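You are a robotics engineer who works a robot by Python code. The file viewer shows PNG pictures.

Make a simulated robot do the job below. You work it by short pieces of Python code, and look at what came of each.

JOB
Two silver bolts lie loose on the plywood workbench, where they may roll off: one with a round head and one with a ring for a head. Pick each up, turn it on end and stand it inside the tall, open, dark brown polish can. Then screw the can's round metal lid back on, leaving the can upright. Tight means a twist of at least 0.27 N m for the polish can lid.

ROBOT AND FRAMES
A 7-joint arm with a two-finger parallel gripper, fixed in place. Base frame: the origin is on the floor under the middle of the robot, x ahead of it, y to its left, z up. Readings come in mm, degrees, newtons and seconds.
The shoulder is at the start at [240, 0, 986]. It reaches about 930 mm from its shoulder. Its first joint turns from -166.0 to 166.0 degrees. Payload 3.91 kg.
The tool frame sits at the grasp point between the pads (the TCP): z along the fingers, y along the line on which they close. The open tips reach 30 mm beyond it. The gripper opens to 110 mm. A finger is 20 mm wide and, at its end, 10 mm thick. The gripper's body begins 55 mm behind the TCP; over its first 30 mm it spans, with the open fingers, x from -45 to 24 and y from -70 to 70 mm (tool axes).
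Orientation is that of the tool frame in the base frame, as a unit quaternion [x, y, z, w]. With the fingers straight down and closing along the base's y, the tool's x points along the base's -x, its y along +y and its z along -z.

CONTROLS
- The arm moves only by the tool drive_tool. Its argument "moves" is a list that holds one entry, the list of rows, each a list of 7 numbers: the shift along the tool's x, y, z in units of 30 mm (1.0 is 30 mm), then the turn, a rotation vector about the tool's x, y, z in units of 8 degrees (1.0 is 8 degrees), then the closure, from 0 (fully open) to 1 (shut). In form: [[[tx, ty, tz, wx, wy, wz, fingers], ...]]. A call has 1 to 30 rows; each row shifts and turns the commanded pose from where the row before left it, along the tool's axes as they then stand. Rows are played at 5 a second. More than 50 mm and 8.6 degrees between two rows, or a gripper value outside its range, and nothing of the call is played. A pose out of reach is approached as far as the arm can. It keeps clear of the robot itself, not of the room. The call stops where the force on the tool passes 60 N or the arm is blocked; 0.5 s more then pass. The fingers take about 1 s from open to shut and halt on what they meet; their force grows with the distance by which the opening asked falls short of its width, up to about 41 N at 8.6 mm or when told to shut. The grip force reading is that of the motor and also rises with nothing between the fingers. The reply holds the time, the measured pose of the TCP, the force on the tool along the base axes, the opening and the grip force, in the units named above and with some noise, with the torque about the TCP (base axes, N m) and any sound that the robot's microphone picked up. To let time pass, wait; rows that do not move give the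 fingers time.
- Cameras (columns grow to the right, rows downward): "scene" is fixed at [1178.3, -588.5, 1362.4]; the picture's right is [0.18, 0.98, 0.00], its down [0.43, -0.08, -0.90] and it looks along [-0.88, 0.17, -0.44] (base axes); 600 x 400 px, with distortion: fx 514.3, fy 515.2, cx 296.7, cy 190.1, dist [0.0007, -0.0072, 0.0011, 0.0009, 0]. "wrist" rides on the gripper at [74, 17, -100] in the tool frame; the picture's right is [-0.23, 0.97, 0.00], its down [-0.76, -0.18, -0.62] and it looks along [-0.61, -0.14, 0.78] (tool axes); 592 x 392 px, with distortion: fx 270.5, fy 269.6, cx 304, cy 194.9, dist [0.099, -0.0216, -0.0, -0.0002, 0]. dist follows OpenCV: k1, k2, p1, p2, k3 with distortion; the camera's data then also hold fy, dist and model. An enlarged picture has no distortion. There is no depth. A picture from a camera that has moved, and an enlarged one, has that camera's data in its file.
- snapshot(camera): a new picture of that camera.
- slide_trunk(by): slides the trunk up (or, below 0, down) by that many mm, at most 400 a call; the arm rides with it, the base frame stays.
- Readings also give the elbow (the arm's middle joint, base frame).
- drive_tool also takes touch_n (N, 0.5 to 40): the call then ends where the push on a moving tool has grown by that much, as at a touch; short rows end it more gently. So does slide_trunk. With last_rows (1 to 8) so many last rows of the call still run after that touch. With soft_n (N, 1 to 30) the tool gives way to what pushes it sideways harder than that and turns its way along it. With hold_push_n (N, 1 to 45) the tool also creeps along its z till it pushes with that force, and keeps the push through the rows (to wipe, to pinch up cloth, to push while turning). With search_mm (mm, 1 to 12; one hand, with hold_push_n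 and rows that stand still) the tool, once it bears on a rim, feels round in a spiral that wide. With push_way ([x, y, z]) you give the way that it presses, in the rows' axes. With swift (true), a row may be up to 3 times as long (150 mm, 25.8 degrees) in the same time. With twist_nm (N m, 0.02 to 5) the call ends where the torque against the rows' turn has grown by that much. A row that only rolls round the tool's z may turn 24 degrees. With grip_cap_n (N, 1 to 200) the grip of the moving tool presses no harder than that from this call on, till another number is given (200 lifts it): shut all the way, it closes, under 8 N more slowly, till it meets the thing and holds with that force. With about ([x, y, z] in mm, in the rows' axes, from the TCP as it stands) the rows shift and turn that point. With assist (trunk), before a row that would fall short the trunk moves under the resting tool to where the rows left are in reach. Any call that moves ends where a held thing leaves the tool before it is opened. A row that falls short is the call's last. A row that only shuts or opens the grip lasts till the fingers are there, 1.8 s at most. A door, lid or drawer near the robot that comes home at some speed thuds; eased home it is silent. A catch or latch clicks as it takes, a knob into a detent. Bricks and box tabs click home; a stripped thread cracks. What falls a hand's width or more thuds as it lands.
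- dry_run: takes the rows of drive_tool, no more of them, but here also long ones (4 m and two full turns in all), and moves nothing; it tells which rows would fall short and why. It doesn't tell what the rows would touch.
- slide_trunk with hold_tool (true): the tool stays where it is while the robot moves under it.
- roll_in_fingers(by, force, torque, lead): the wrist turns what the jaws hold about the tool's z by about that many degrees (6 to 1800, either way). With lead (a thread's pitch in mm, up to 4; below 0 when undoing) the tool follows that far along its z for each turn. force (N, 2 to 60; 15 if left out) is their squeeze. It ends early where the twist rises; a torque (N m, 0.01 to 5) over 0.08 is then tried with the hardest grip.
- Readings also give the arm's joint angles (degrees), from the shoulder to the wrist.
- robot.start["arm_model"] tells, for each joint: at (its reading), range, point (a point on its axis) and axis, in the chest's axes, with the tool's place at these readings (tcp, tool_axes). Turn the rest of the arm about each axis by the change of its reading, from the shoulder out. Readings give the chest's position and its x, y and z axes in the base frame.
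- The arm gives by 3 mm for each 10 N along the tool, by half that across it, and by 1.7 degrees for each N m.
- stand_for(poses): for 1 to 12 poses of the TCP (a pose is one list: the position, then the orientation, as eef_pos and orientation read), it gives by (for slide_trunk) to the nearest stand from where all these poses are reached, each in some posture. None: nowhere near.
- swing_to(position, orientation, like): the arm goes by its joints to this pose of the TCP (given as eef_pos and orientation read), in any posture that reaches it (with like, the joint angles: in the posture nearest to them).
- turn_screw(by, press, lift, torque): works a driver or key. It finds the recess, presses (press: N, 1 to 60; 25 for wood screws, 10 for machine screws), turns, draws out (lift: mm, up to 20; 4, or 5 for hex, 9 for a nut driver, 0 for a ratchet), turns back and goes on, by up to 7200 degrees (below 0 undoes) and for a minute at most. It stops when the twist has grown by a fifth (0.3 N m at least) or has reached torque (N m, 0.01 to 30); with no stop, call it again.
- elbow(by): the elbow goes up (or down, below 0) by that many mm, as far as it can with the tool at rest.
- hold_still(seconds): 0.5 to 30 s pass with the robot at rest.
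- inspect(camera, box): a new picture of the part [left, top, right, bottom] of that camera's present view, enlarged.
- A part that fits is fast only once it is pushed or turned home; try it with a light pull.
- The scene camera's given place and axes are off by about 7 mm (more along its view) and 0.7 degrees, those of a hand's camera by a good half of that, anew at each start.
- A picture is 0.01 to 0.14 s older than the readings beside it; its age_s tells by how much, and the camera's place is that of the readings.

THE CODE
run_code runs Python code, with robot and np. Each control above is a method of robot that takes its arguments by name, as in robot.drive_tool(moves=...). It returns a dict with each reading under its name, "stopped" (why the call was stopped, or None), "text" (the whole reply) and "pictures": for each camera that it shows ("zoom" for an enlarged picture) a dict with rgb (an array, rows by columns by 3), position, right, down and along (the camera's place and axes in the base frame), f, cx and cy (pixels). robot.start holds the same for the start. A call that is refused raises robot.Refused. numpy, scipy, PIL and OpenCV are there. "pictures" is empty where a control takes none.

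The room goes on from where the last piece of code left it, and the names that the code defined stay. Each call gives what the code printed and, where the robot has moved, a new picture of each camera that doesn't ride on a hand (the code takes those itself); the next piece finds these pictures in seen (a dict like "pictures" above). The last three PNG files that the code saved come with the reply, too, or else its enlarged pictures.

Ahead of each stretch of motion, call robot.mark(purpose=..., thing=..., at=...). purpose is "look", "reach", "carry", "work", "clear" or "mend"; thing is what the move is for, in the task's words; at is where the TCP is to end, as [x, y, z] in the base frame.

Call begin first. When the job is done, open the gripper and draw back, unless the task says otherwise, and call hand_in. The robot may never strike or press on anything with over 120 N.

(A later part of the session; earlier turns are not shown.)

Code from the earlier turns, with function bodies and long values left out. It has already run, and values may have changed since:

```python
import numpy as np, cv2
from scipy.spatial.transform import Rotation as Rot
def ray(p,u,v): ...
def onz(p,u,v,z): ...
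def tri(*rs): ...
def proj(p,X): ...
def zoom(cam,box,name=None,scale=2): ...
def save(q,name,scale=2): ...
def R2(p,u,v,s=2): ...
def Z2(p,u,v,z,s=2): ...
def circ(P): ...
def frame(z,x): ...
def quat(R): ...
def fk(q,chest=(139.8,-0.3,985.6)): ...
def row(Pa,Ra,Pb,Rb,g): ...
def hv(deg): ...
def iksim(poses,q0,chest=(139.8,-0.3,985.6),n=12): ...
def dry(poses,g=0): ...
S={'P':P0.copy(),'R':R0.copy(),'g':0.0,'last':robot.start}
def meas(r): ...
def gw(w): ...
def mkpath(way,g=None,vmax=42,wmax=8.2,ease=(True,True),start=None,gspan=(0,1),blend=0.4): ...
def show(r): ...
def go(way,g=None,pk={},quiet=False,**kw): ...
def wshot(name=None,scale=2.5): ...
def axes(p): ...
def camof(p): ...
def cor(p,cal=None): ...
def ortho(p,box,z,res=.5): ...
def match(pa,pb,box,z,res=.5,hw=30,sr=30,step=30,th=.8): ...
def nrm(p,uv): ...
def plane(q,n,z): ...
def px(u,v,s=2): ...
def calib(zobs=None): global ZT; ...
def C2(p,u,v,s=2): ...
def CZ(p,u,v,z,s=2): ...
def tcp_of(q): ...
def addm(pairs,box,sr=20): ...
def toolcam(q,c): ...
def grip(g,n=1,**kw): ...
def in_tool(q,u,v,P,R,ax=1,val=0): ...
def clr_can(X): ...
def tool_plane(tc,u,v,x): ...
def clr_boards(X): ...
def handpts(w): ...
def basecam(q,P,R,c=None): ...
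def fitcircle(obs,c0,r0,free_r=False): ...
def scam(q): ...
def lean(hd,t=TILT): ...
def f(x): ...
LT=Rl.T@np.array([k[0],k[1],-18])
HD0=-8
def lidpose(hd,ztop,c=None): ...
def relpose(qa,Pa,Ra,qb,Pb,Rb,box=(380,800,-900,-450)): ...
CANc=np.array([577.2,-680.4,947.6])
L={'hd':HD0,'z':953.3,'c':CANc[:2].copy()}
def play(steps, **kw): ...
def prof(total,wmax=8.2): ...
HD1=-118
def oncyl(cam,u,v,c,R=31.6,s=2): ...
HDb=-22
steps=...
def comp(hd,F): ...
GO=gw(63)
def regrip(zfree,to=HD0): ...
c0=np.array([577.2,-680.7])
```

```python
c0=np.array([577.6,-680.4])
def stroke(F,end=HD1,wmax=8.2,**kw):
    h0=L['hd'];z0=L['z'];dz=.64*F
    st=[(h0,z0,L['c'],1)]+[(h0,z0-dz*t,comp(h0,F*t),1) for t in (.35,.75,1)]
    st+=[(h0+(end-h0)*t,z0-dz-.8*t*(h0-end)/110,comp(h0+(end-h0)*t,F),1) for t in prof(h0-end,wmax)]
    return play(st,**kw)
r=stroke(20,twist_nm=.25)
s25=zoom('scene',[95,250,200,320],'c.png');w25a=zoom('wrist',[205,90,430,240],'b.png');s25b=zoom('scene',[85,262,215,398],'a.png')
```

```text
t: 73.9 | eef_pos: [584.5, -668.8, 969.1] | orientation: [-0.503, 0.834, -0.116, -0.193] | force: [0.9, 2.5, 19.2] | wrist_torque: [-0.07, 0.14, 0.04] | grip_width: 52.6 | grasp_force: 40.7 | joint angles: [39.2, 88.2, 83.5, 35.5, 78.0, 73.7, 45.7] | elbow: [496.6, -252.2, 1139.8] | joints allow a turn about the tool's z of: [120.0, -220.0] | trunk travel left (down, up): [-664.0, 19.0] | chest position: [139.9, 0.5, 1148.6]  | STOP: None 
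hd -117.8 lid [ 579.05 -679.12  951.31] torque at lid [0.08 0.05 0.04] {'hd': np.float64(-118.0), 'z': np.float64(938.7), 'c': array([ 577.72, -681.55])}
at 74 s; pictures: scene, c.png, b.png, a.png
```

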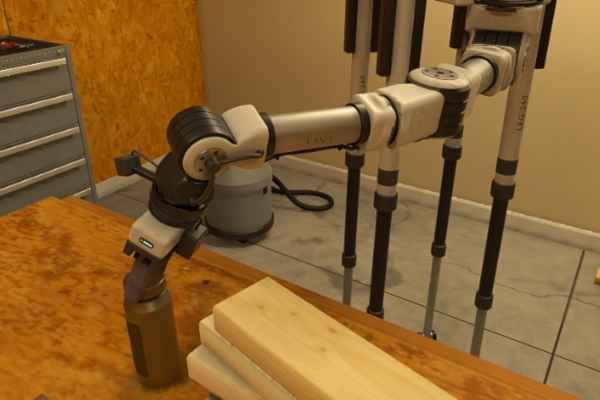

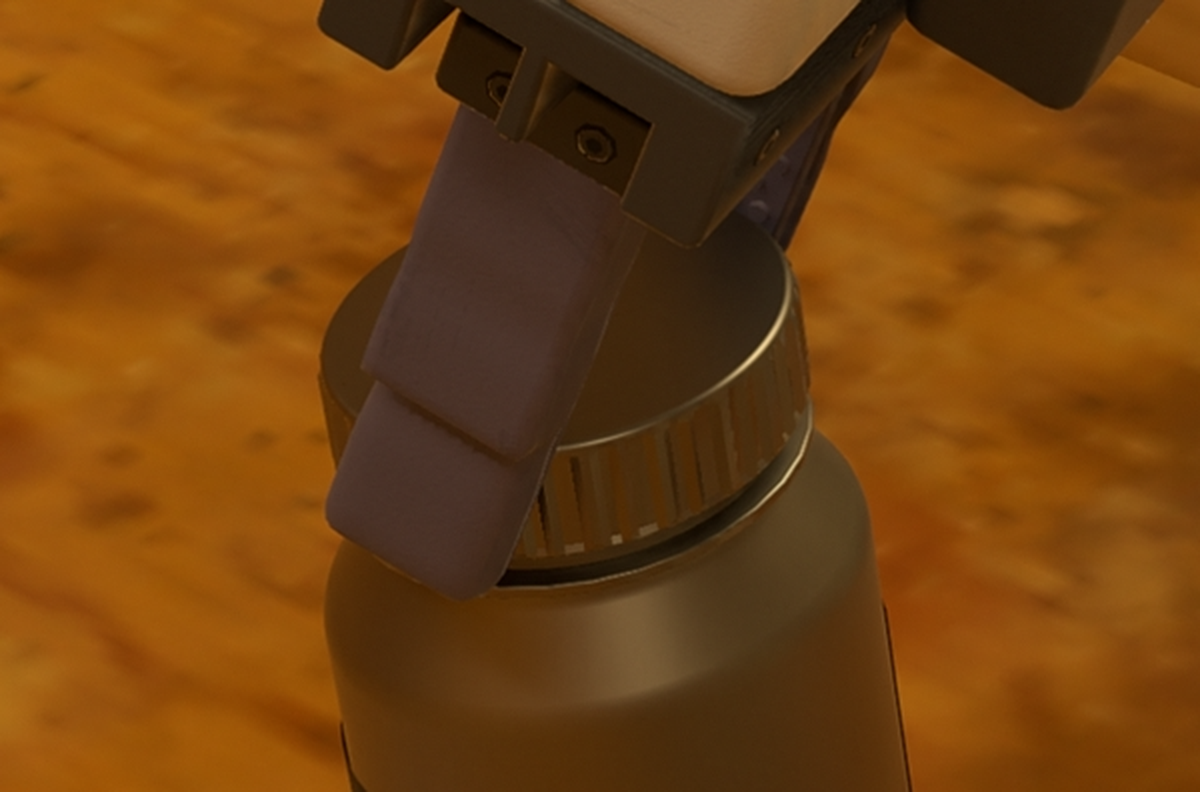

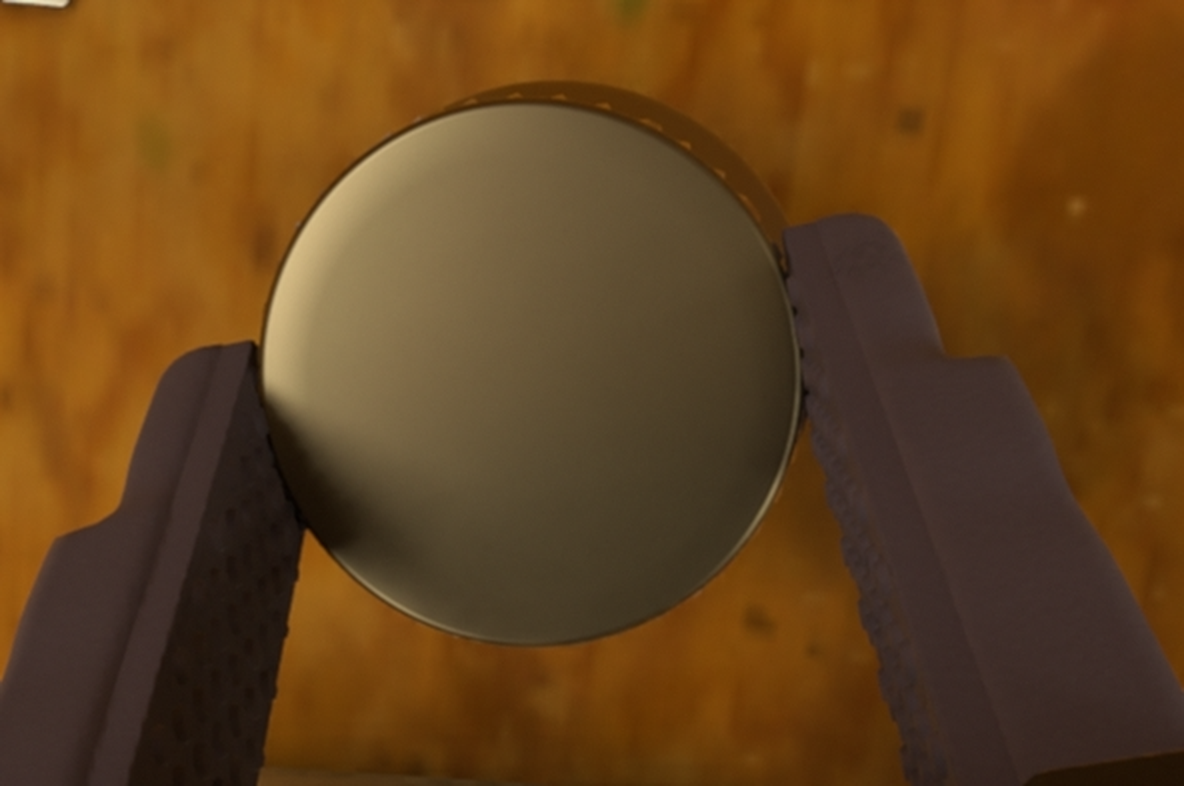

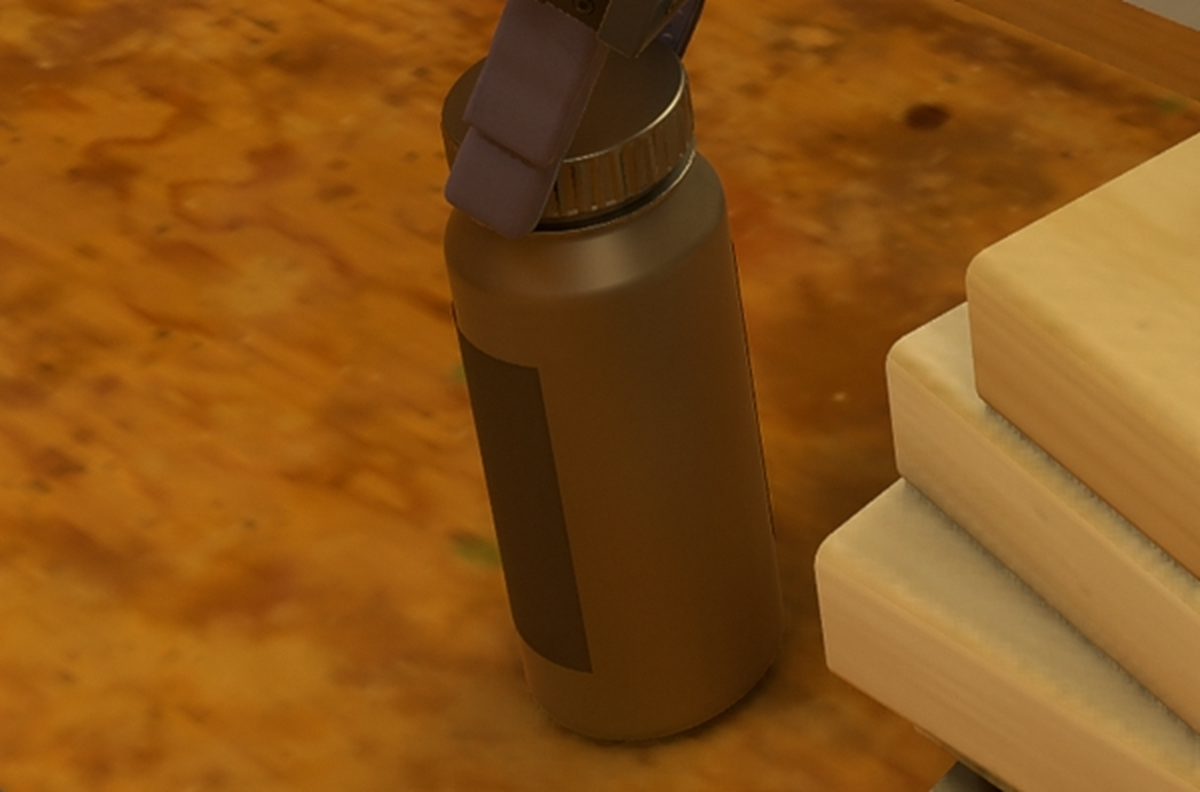

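```python
r=regrip(951.4)
w26a=zoom('wrist',[205,90,430,240],'b.png');s26=zoom('scene',[95,250,200,320],'c.png');s26b=zoom('scene',[85,262,215,398],'a.png')
```

```text
t: 78.5 | eef_pos: [568.5, -677.3, 968.9] | orientation: [0.974, -0.065, 0.218, 0.015] | force: [0.5, -0.4, -1.1] | wrist_torque: [-0.02, -0.01, -0.01] | grip_width: 62.6 | grasp_force: 0.1 | joint angles: [53.2, 94.7, 103.6, 34.8, 101.0, 82.0, -81.9] | elbow: [430.2, -308.6, 1171.7] | joints allow a turn about the tool's z of: [250.0, -90.0] | trunk travel left (down, up): [-664.0, 19.0] | chest position: [140.2, -0.1, 1147.8]  | STOP: None 
hd -7.6 lid [ 579.82 -678.83  950.95] torque at lid [-0.01 -0.01 -0.01] {'hd': np.float64(-8.0), 'z': np.float64(951.1999999999999), 'c': array([ 577.6, -680.4])}
at 79 s; pictures: scene, b.png, c.png, a.png
```

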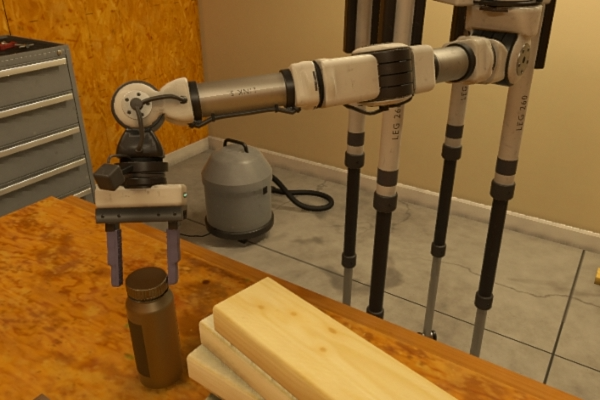

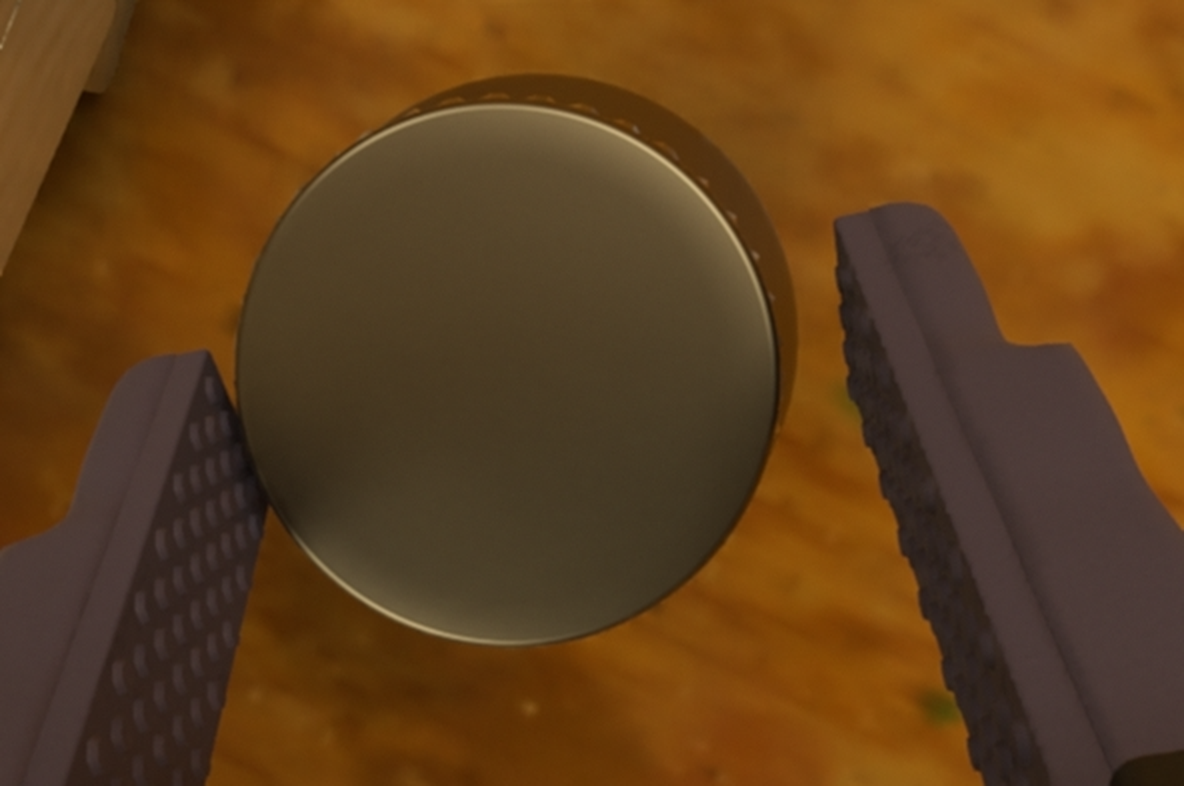

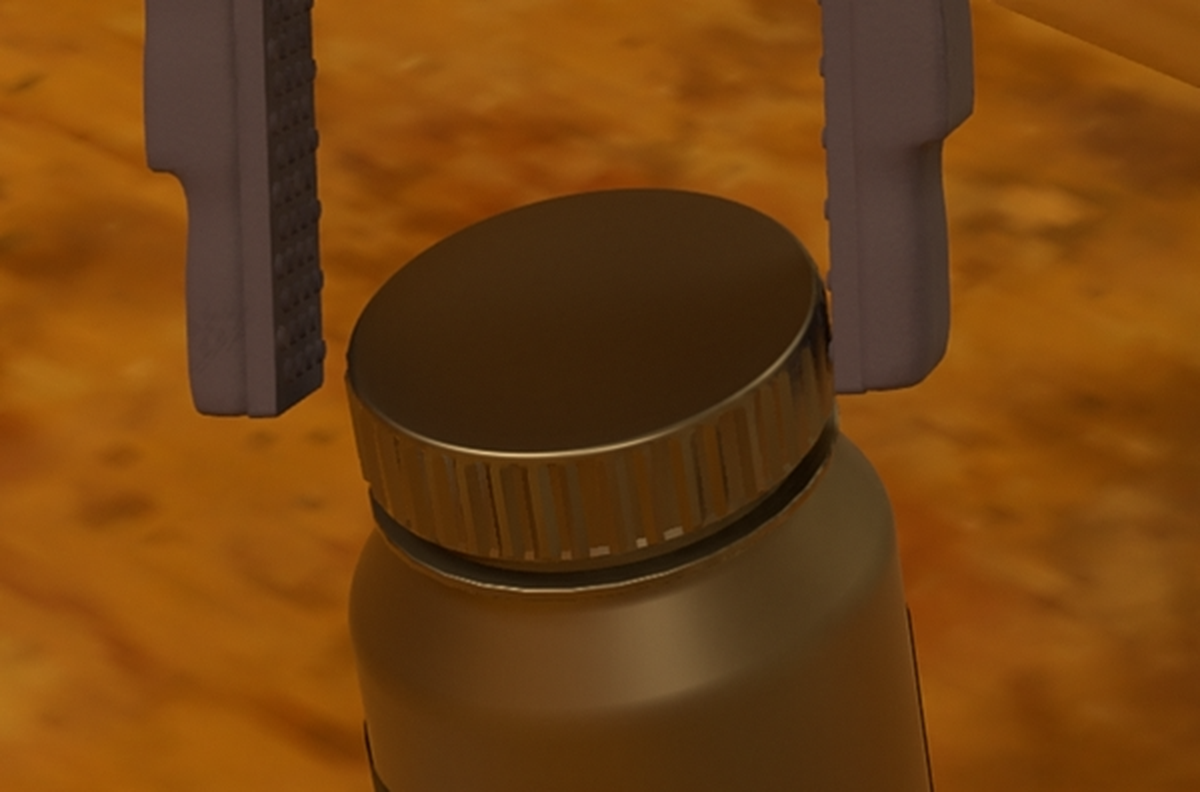

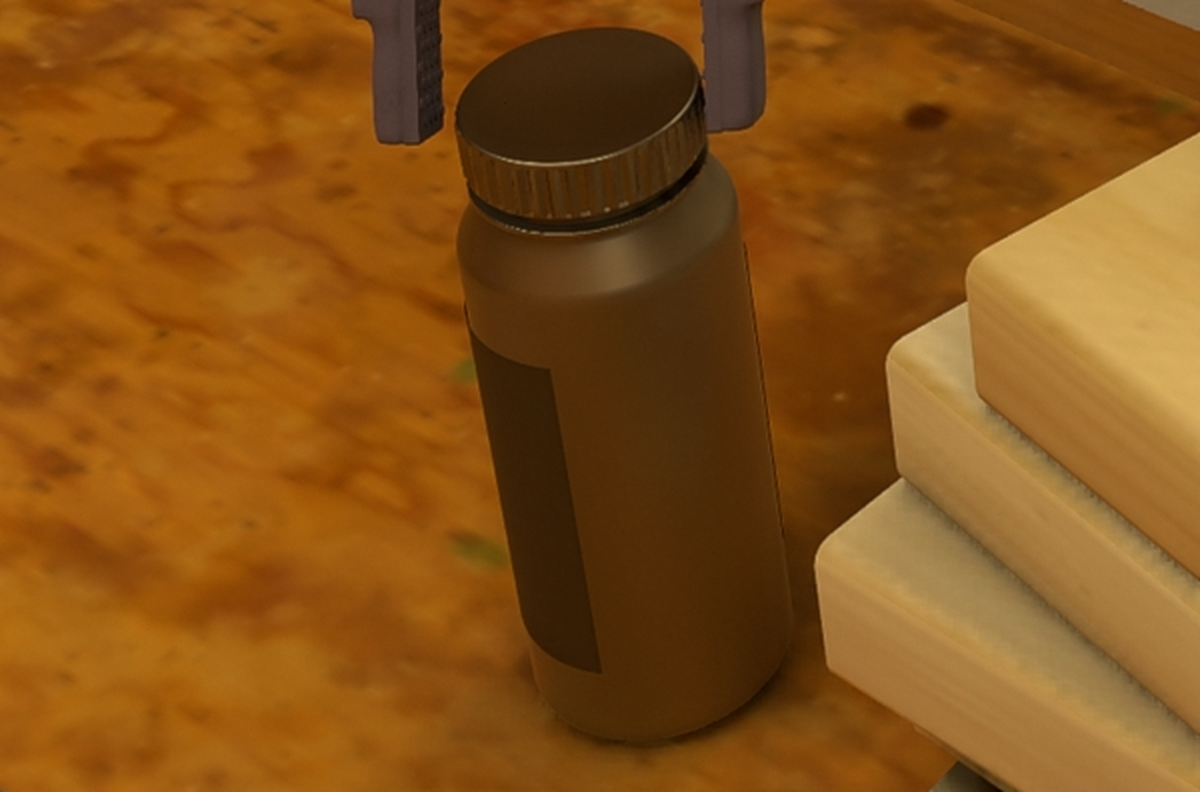

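```python
def lidoff(q,pts):
    R=lean(L['hd']);k=circ([Z2(basecam(q,np.zeros(3),R),u,v,-18) for u,v in pts])[0];print(k[2]);return k[:2]-(R@LT)[:2]
o=lidoff(w26a,[(237,365),(505,103),(777,390),(510,645),(300,198),(700,188),(705,560),(310,552)]);print(o)
c0=c0+o
def stroke(F,end=HD1,wmax=8.2,**kw):
    h0=L['hd'];z0=L['z'];dz=.64*F
    st=[(h0,z0,c0,gw(59)),(h0,z0,c0,1)]+[(h0,z0-dz*t,comp(h0,F*t),1) for t in (.25,.55,.85,1)]
    st+=[(h0+(end-h0)*t,z0-dz-.8*t*(h0-end)/110,comp(h0+(end-h0)*t,F),1) for t in prof(h0-end,wmax)]
    return play(st,**kw)
ZG=L['z']
r=stroke(30,wmax=5.2,twist_nm=.25)
s27=zoom('scene',[95,250,200,320],'c.png');w27a=zoom('wrist',[205,90,430,240],'b.png');s27b=zoom('scene',[85,262,215,398],'a.png')
```

```text
26.693843831276098
[1.25 2.09]
t: 82.6 | eef_pos: [574.6, -672.7, 969.1] | orientation: [0.914, -0.335, 0.217, 0.079] | force: [0.1, 0.6, 2.9] | wrist_torque: [-0.08, 0.01, -0.02] | grip_width: 53.2 | grasp_force: 41.2 | joint angles: [39.2, 96.2, 101.2, 56.2, 101.3, 69.5, -59.2] | elbow: [498.1, -254.6, 1180.8] | joints allow a turn about the tool's z of: [230.0, -110.0] | trunk travel left (down, up): [-664.0, 19.0] | chest position: [139.1, -0.0, 1148.4]  | STOP: stopped in row 15: the torque grew by the amount asked; the commanded pose is now the measured one 
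stopped in row 15: the torque grew by the amount asked; the commanded pose is now the measured one
hd -40.2 lid [ 583.67 -680.35  951.44] torque at lid [-0.07  0.04 -0.03] {'hd': np.float64(-40.494590204033955), 'z': np.float64(931.7636757076069), 'c': array([ 580.32, -679.8 ])}
at 83 s; pictures: scene, c.png, b.png, a.png
```

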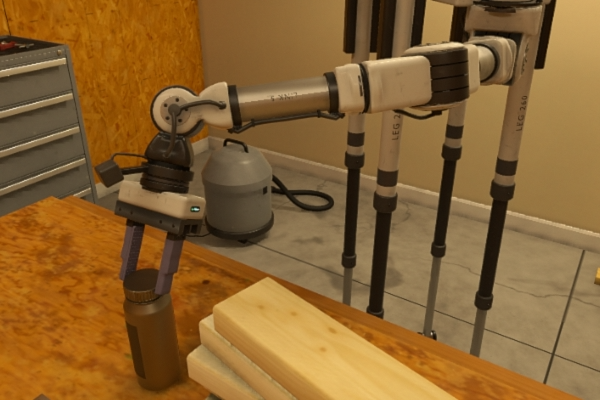

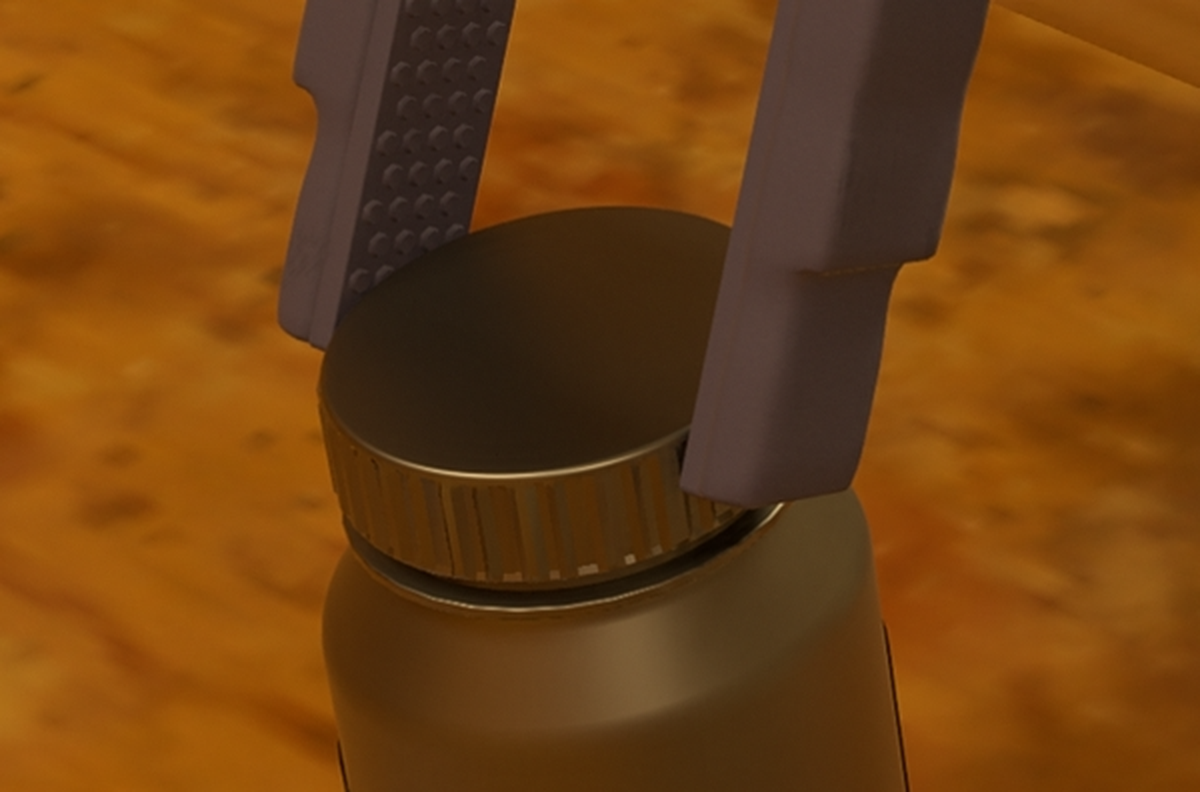

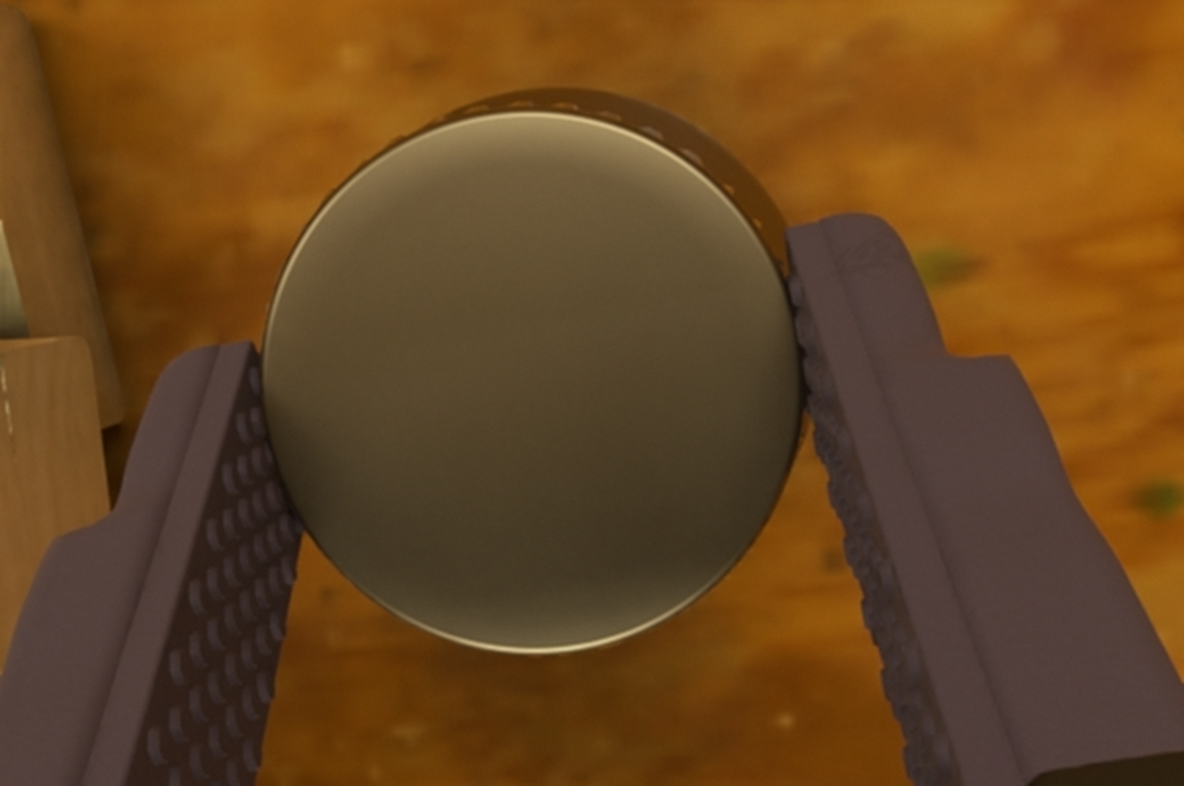

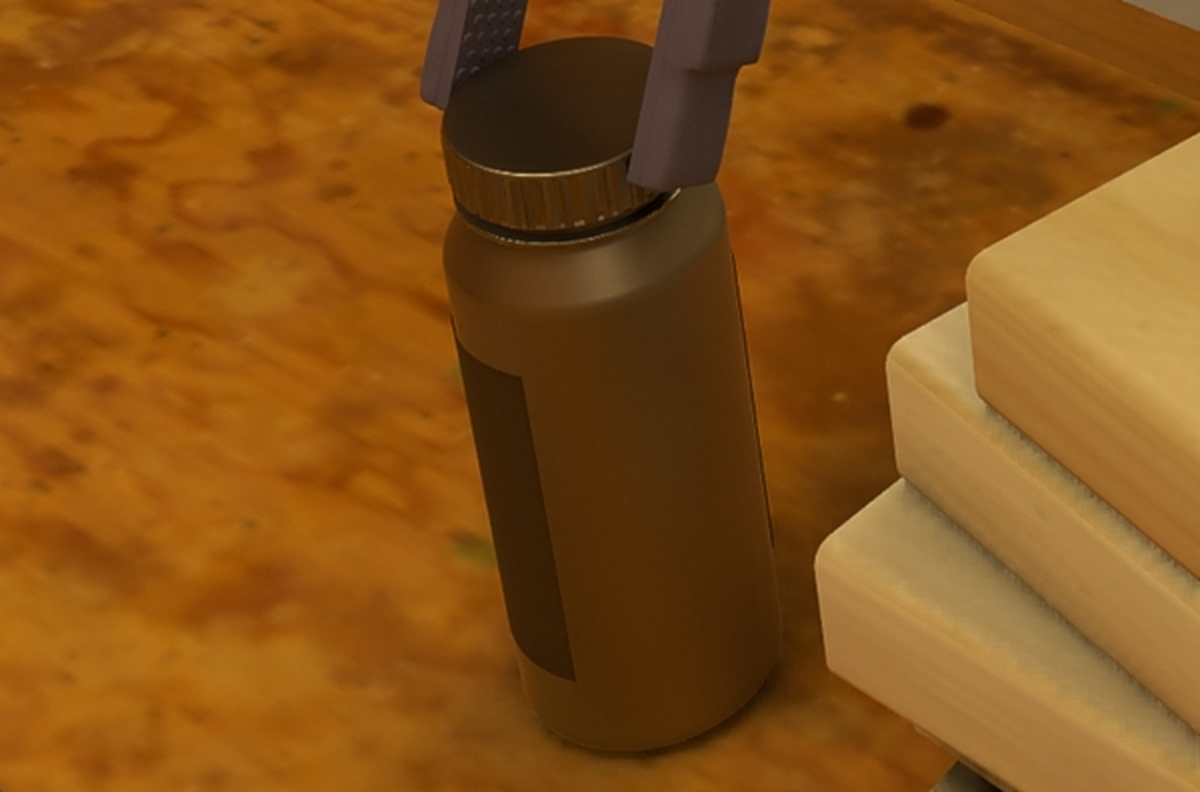

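```python
S['P'],S['R']=meas(S['last'])
def rel(steps,**kw):
    # steps: (turn about the lid's upright axis in degrees, shift in base axes, closure)
    P,R=S['P'],S['R'];rows=[]
    for a,d,g_ in steps:
        R1=Rot.from_rotvec([0,0,np.radians(a)]).as_matrix()@R;P1=P+R@LT+np.array(d)-R1@LT
        rows.append(row(P,R,P1,R1,g_));P,R=P1,R1
    r=robot.drive_tool(moves=[rows],**kw);S['last']=r;S['g']=steps[-1][2]
    S['P'],S['R']=meas(r) if r['stopped'] else (P,R)
    p,Rm=meas(r);F=np.array(r.get('mean force',r['force']));T=np.array(r['wrist_torque'])-np.cross(Rm@LT/1000,F)
    print('t',r['t'],'hd',round((np.degrees(np.arctan2(Rm[1,1],Rm[0,1]))+270)%360-180,1),'lid',p+Rm@LT,'F',F,'T',T,'w',r['grip_width'],r['stopped'],r.get('heard'))
    return r,T[2]
robot.mark(purpose='work',thing="the can's round metal lid",at=S['P'].round().tolist())
PRESS=np.r_[30*(.035*hv(-40)+.035*hv(-50))[:2],-19.5]
r,tz=rel([(0,PRESS*t,1) for t in (.25,.3,.3,.15)]+[(-1,np.zeros(3),1)]*2,twist_nm=.55)
for i in range(4):
    if tz>=.37 or r['stopped']:break
    r,tz=rel([(-1.25,np.zeros(3),1)]*2,twist_nm=.3)
s28=zoom('scene',[95,250,200,320],'c.png');w28a=zoom('wrist',[205,90,430,240],'b.png');s28b=zoom('scene',[85,262,215,398],'a.png')
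```

```text
t 84.1 hd -41.5 lid [ 584.56 -681.91  950.44] F [-1.5  3.2 34.5] T [ 0.21 -0.06  0.14] w 53.2 None None
t 84.7 hd -43.9 lid [ 585.63 -680.74  950.23] F [-0.6  3.8 34.2] T [ 0.08 -0.09  0.17] w 53.2 None None
t 85.6 hd -46.7 lid [ 584.86 -680.53  951.39] F [ 0.4  3.2 33.5] T [ 0.01 -0.1   0.1 ] w 53.2 None None
t 86.2 hd -48.9 lid [ 585.64 -680.73  949.25] F [ 0.4  2.4 33.6] T [ 0.01 -0.14  0.23] w 53.2 None None
t 86.8 hd -51.3 lid [ 587.57 -681.45  950.15] F [ 1.4  1.7 32.6] T [ 0.09 -0.14  0.28] w 53.2 None None
at 87 s; pictures: scene, c.png, b.png, a.png
```

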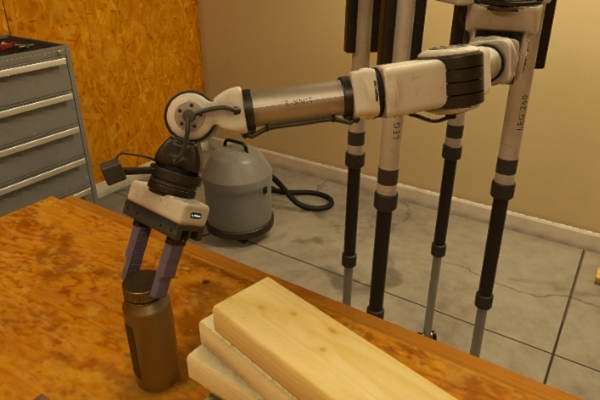

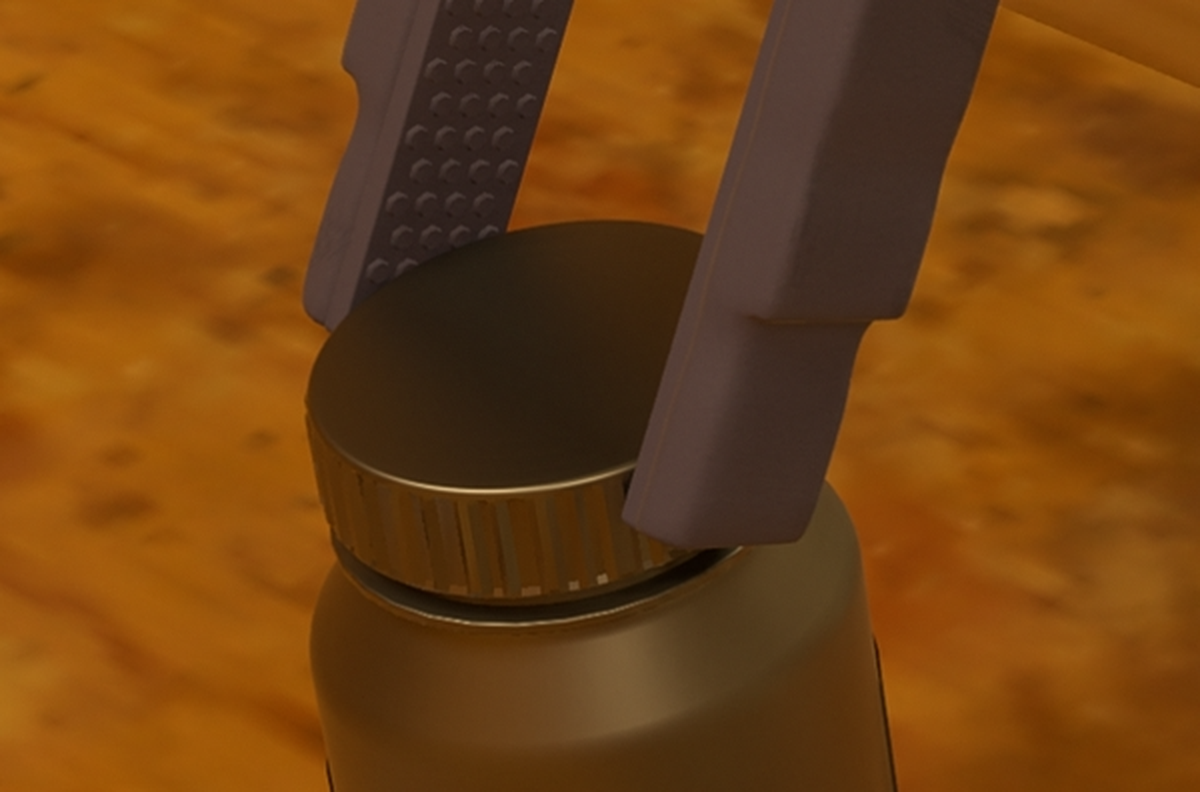

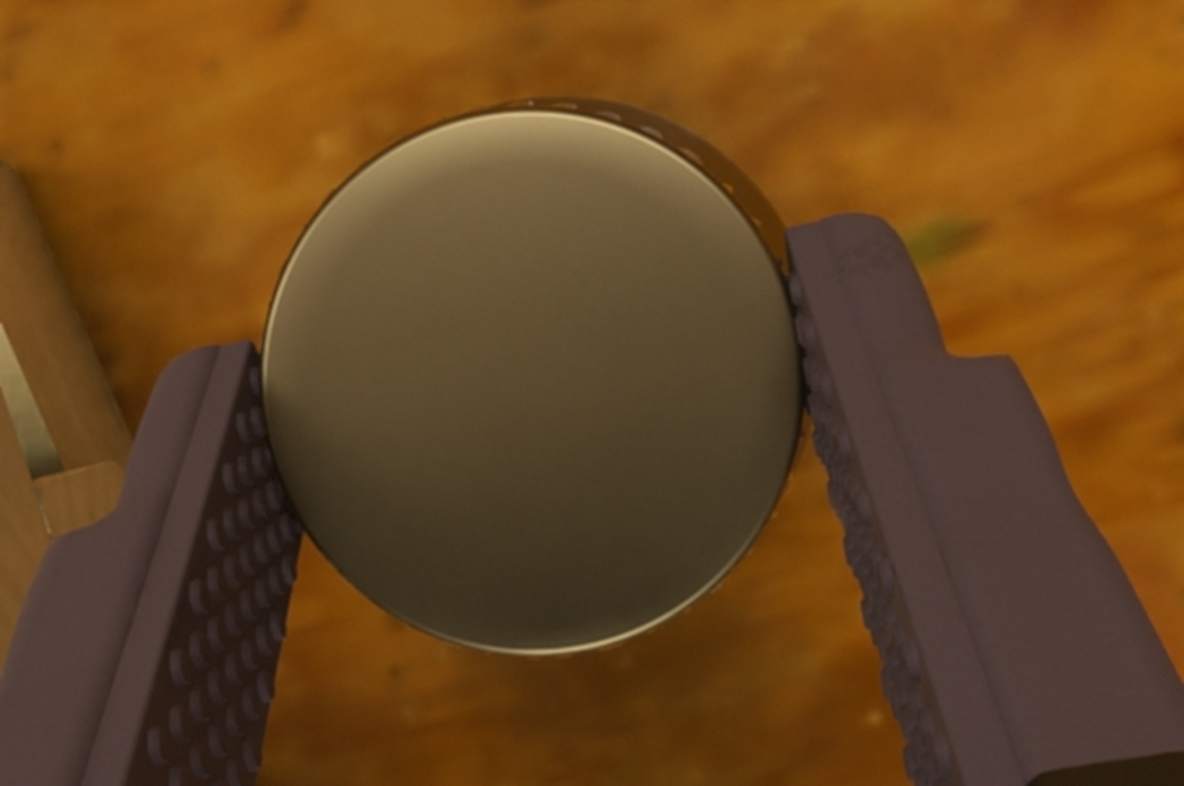

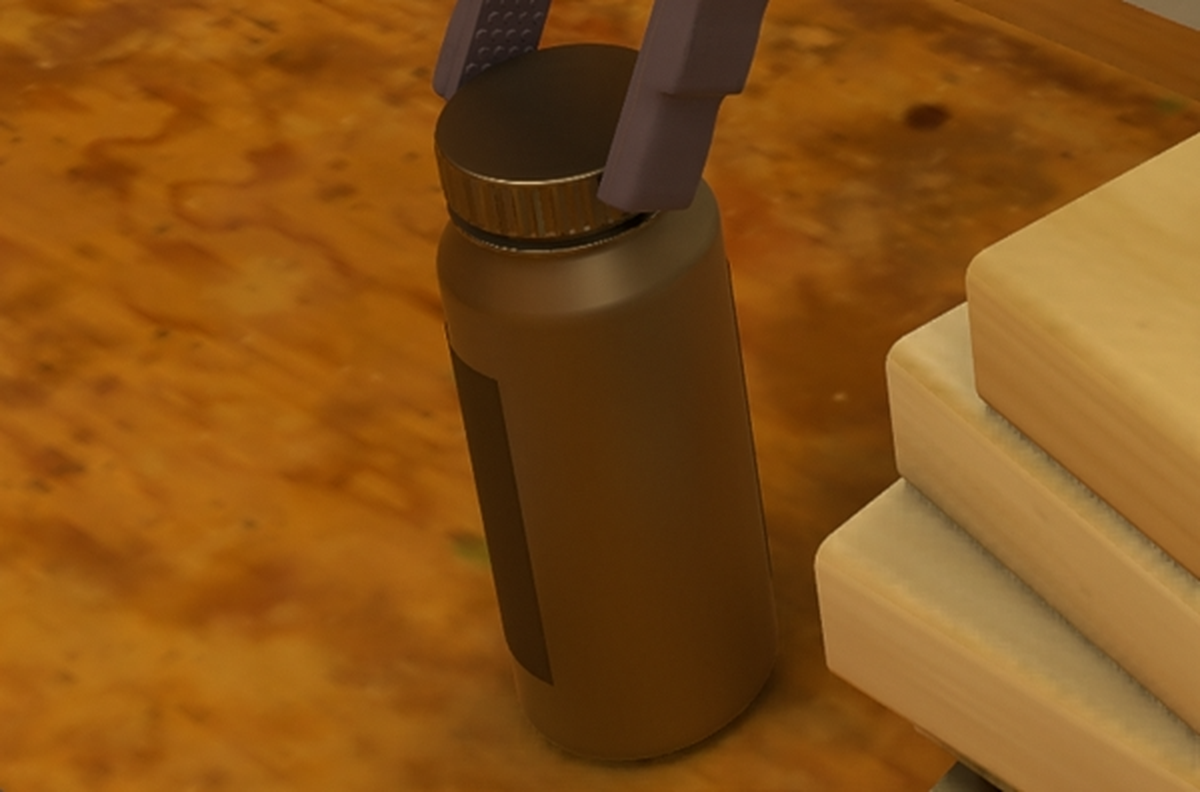

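```python
def cop(r):
    p,Rm=meas(r);F=np.array(r.get('mean force',r['force']));T=np.array(r['wrist_torque'])-np.cross(Rm@LT/1000,F)
    return np.array([-(T[1]+.171*F[0]),T[0]-.171*F[1]])/F[2]*1000
r,tz=rel([(0,np.array([.1,-.1,-9.5])*t,1) for t in (.35,.4,.25)]);print('cop',cop(r))
if np.linalg.norm(cop(r))<13 and not r['stopped'] and r['force'][2]>42:
    for i in range(2):
        r,tz=rel([(-1.25,np.zeros(3),1)]*2,twist_nm=.5);print('cop',cop(r))
        if tz>=.37 or r['stopped']:break
s29=zoom('scene',[95,250,200,320],'c.png');w29a=zoom('wrist',[205,90,430,240],'b.png');s29b=zoom('scene',[85,262,215,398],'a.png')
```

```text
t 87.5 hd -51.6 lid [ 587.38 -681.5   949.89] F [ 2.4  3.1 46.8] T [ 0.12 -0.04  0.04] w 53.2 None None
cop [-7.81 -8.86]
t 88.2 hd -53.7 lid [ 585.76 -681.76  950.2 ] F [ 1.1  3.  47.5] T [ 0.07 -0.03  0.31] w 53.3 None None
cop [-3.4  -9.41]
t 88.8 hd -56.1 lid [ 585.58 -681.95  949.97] F [ 3.2  2.7 45.5] T [ 0.06 -0.09  0.29] w 53.2 None None
cop [-10.11  -8.73]
at 89 s; pictures: scene, c.png, b.png, a.png
```

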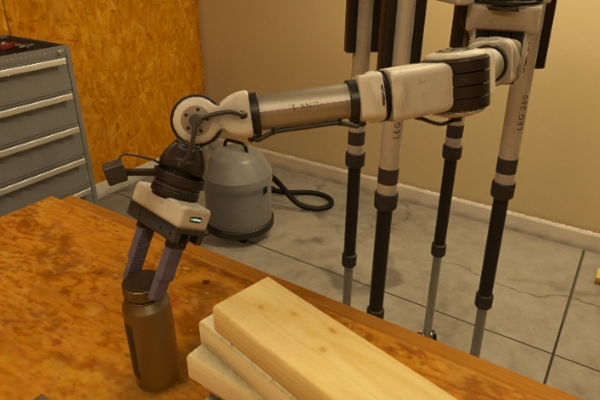

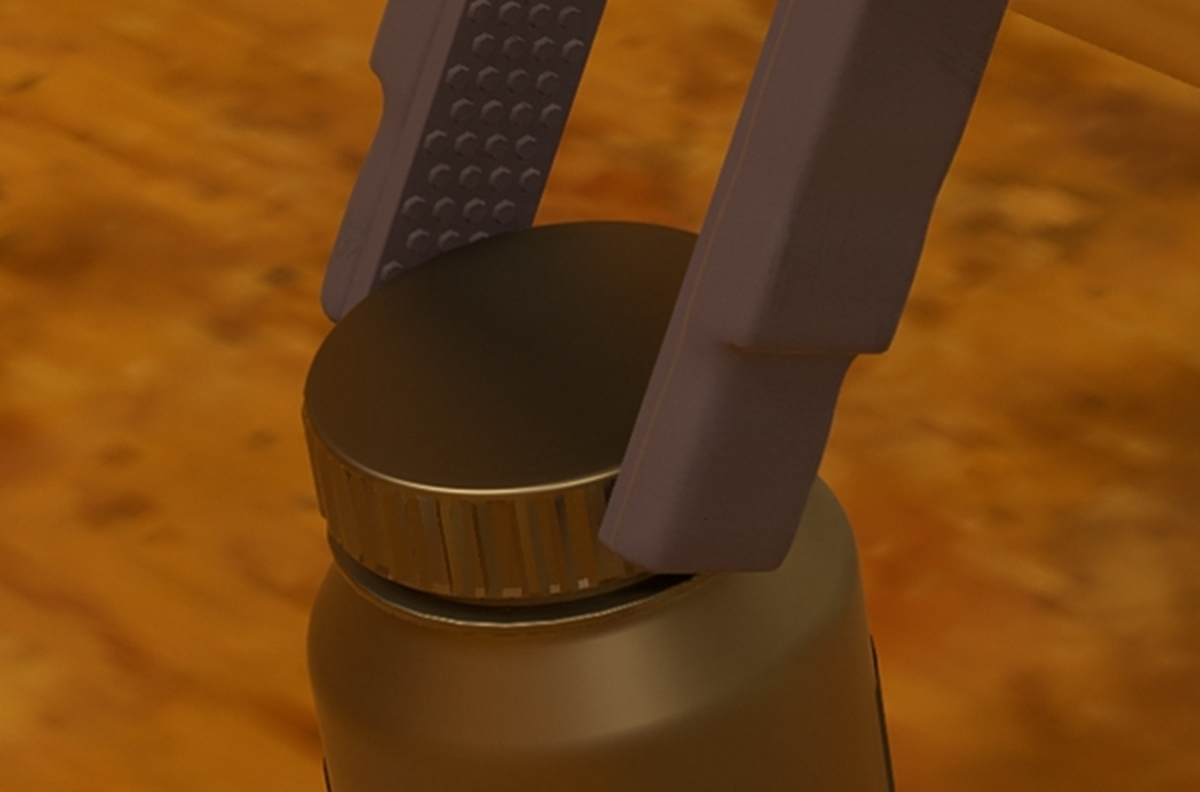

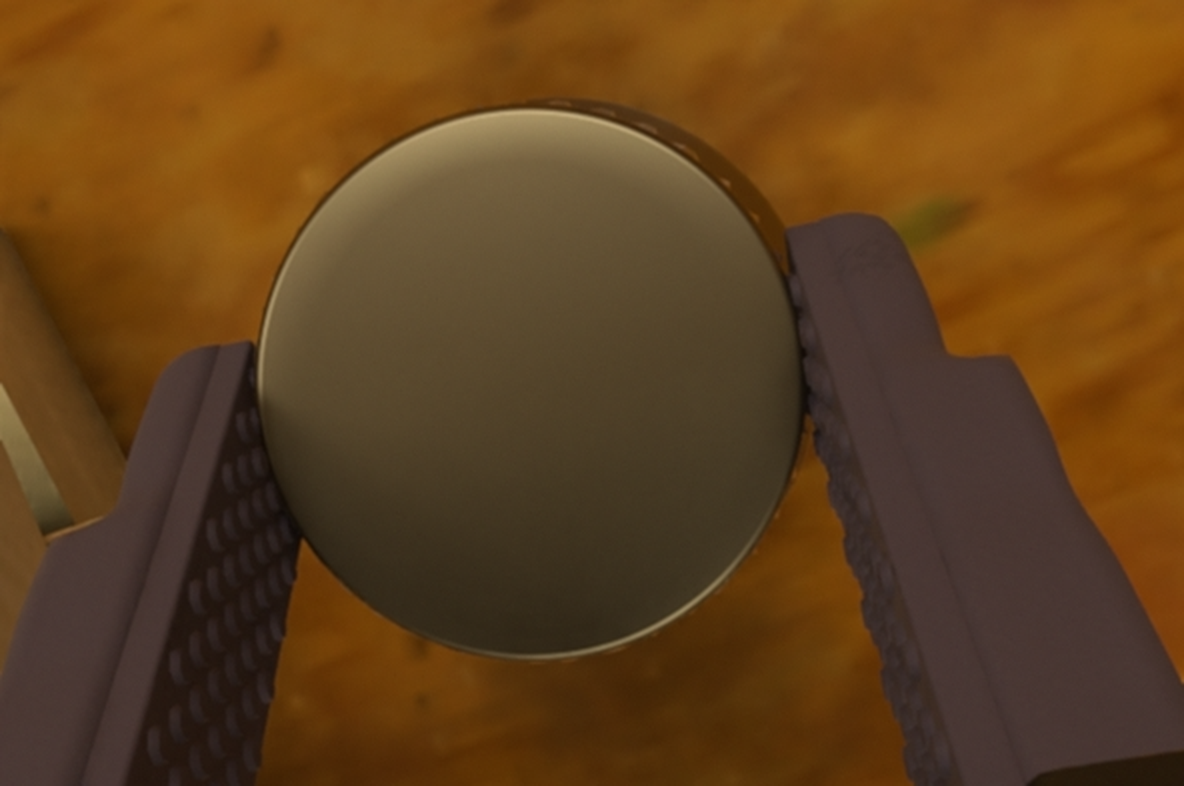

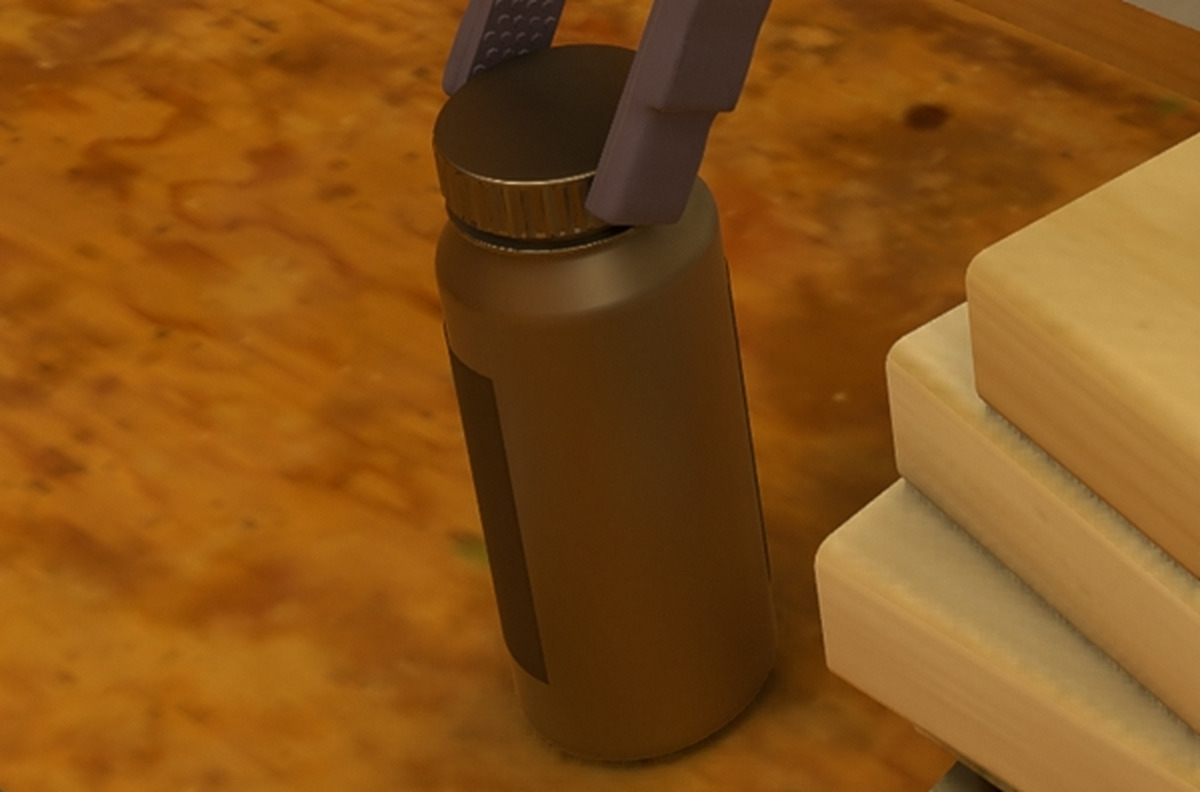

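```python
r,t0=rel([(0,np.array([.6,.8,-.3]),1)]);print('cop',cop(r))
r,tz=rel([(-3.5,np.array([0,0,-.3]),1)]*2,twist_nm=float(max(.2,.37-max(t0,0))));print('cop',cop(r));print(r['text'])
s30=zoom('scene',[95,250,200,320],'c.png');w30a=zoom('wrist',[205,90,430,240],'b.png');s30b=zoom('scene',[85,262,215,398],'a.png')
```

```text
t 89.2 hd -56.6 lid [ 585.69 -681.65  949.99] F [ 1.4  1.3 45.9] T [ 0.03 -0.11  0.15] w 52.7 None None
cop [-2.83 -4.25]
t 90.1 hd -63.6 lid [ 585.66 -680.83  948.54] F [ 0.8  2.  45.5] T [ 0.02 -0.09  0.32] w 52.7 None None
cop [-0.96 -7.04]
t: 90.1
eef_pos: [580.1, -669.7, 965.8]
orientation: [0.823, -0.511, 0.21, 0.129]
force: [0.8, 2.0, 45.5]
wrist_torque: [-0.45, -0.36, 0.34]
grip_width: 52.7
grasp_force: 40.1
joint angles: [33.2, 93.9, 97.8, 60.2, 98.2, 61.0, -33.9]
elbow: [521.6, -225.4, 1167.4]
joints allow a turn about the tool's z of: [200.0, -140.0]
trunk travel left (down, up): [-664.0, 19.0]
chest position: [137.2, 3.5, 1148.6]
chest axes: [[1.0, 0.0, 0.0029], [0.0, 1.0, -0.0036], [-0.0029, 0.0036, 1.0]]
at 90 s; pictures: scene, c.png, b.png, a.png
```

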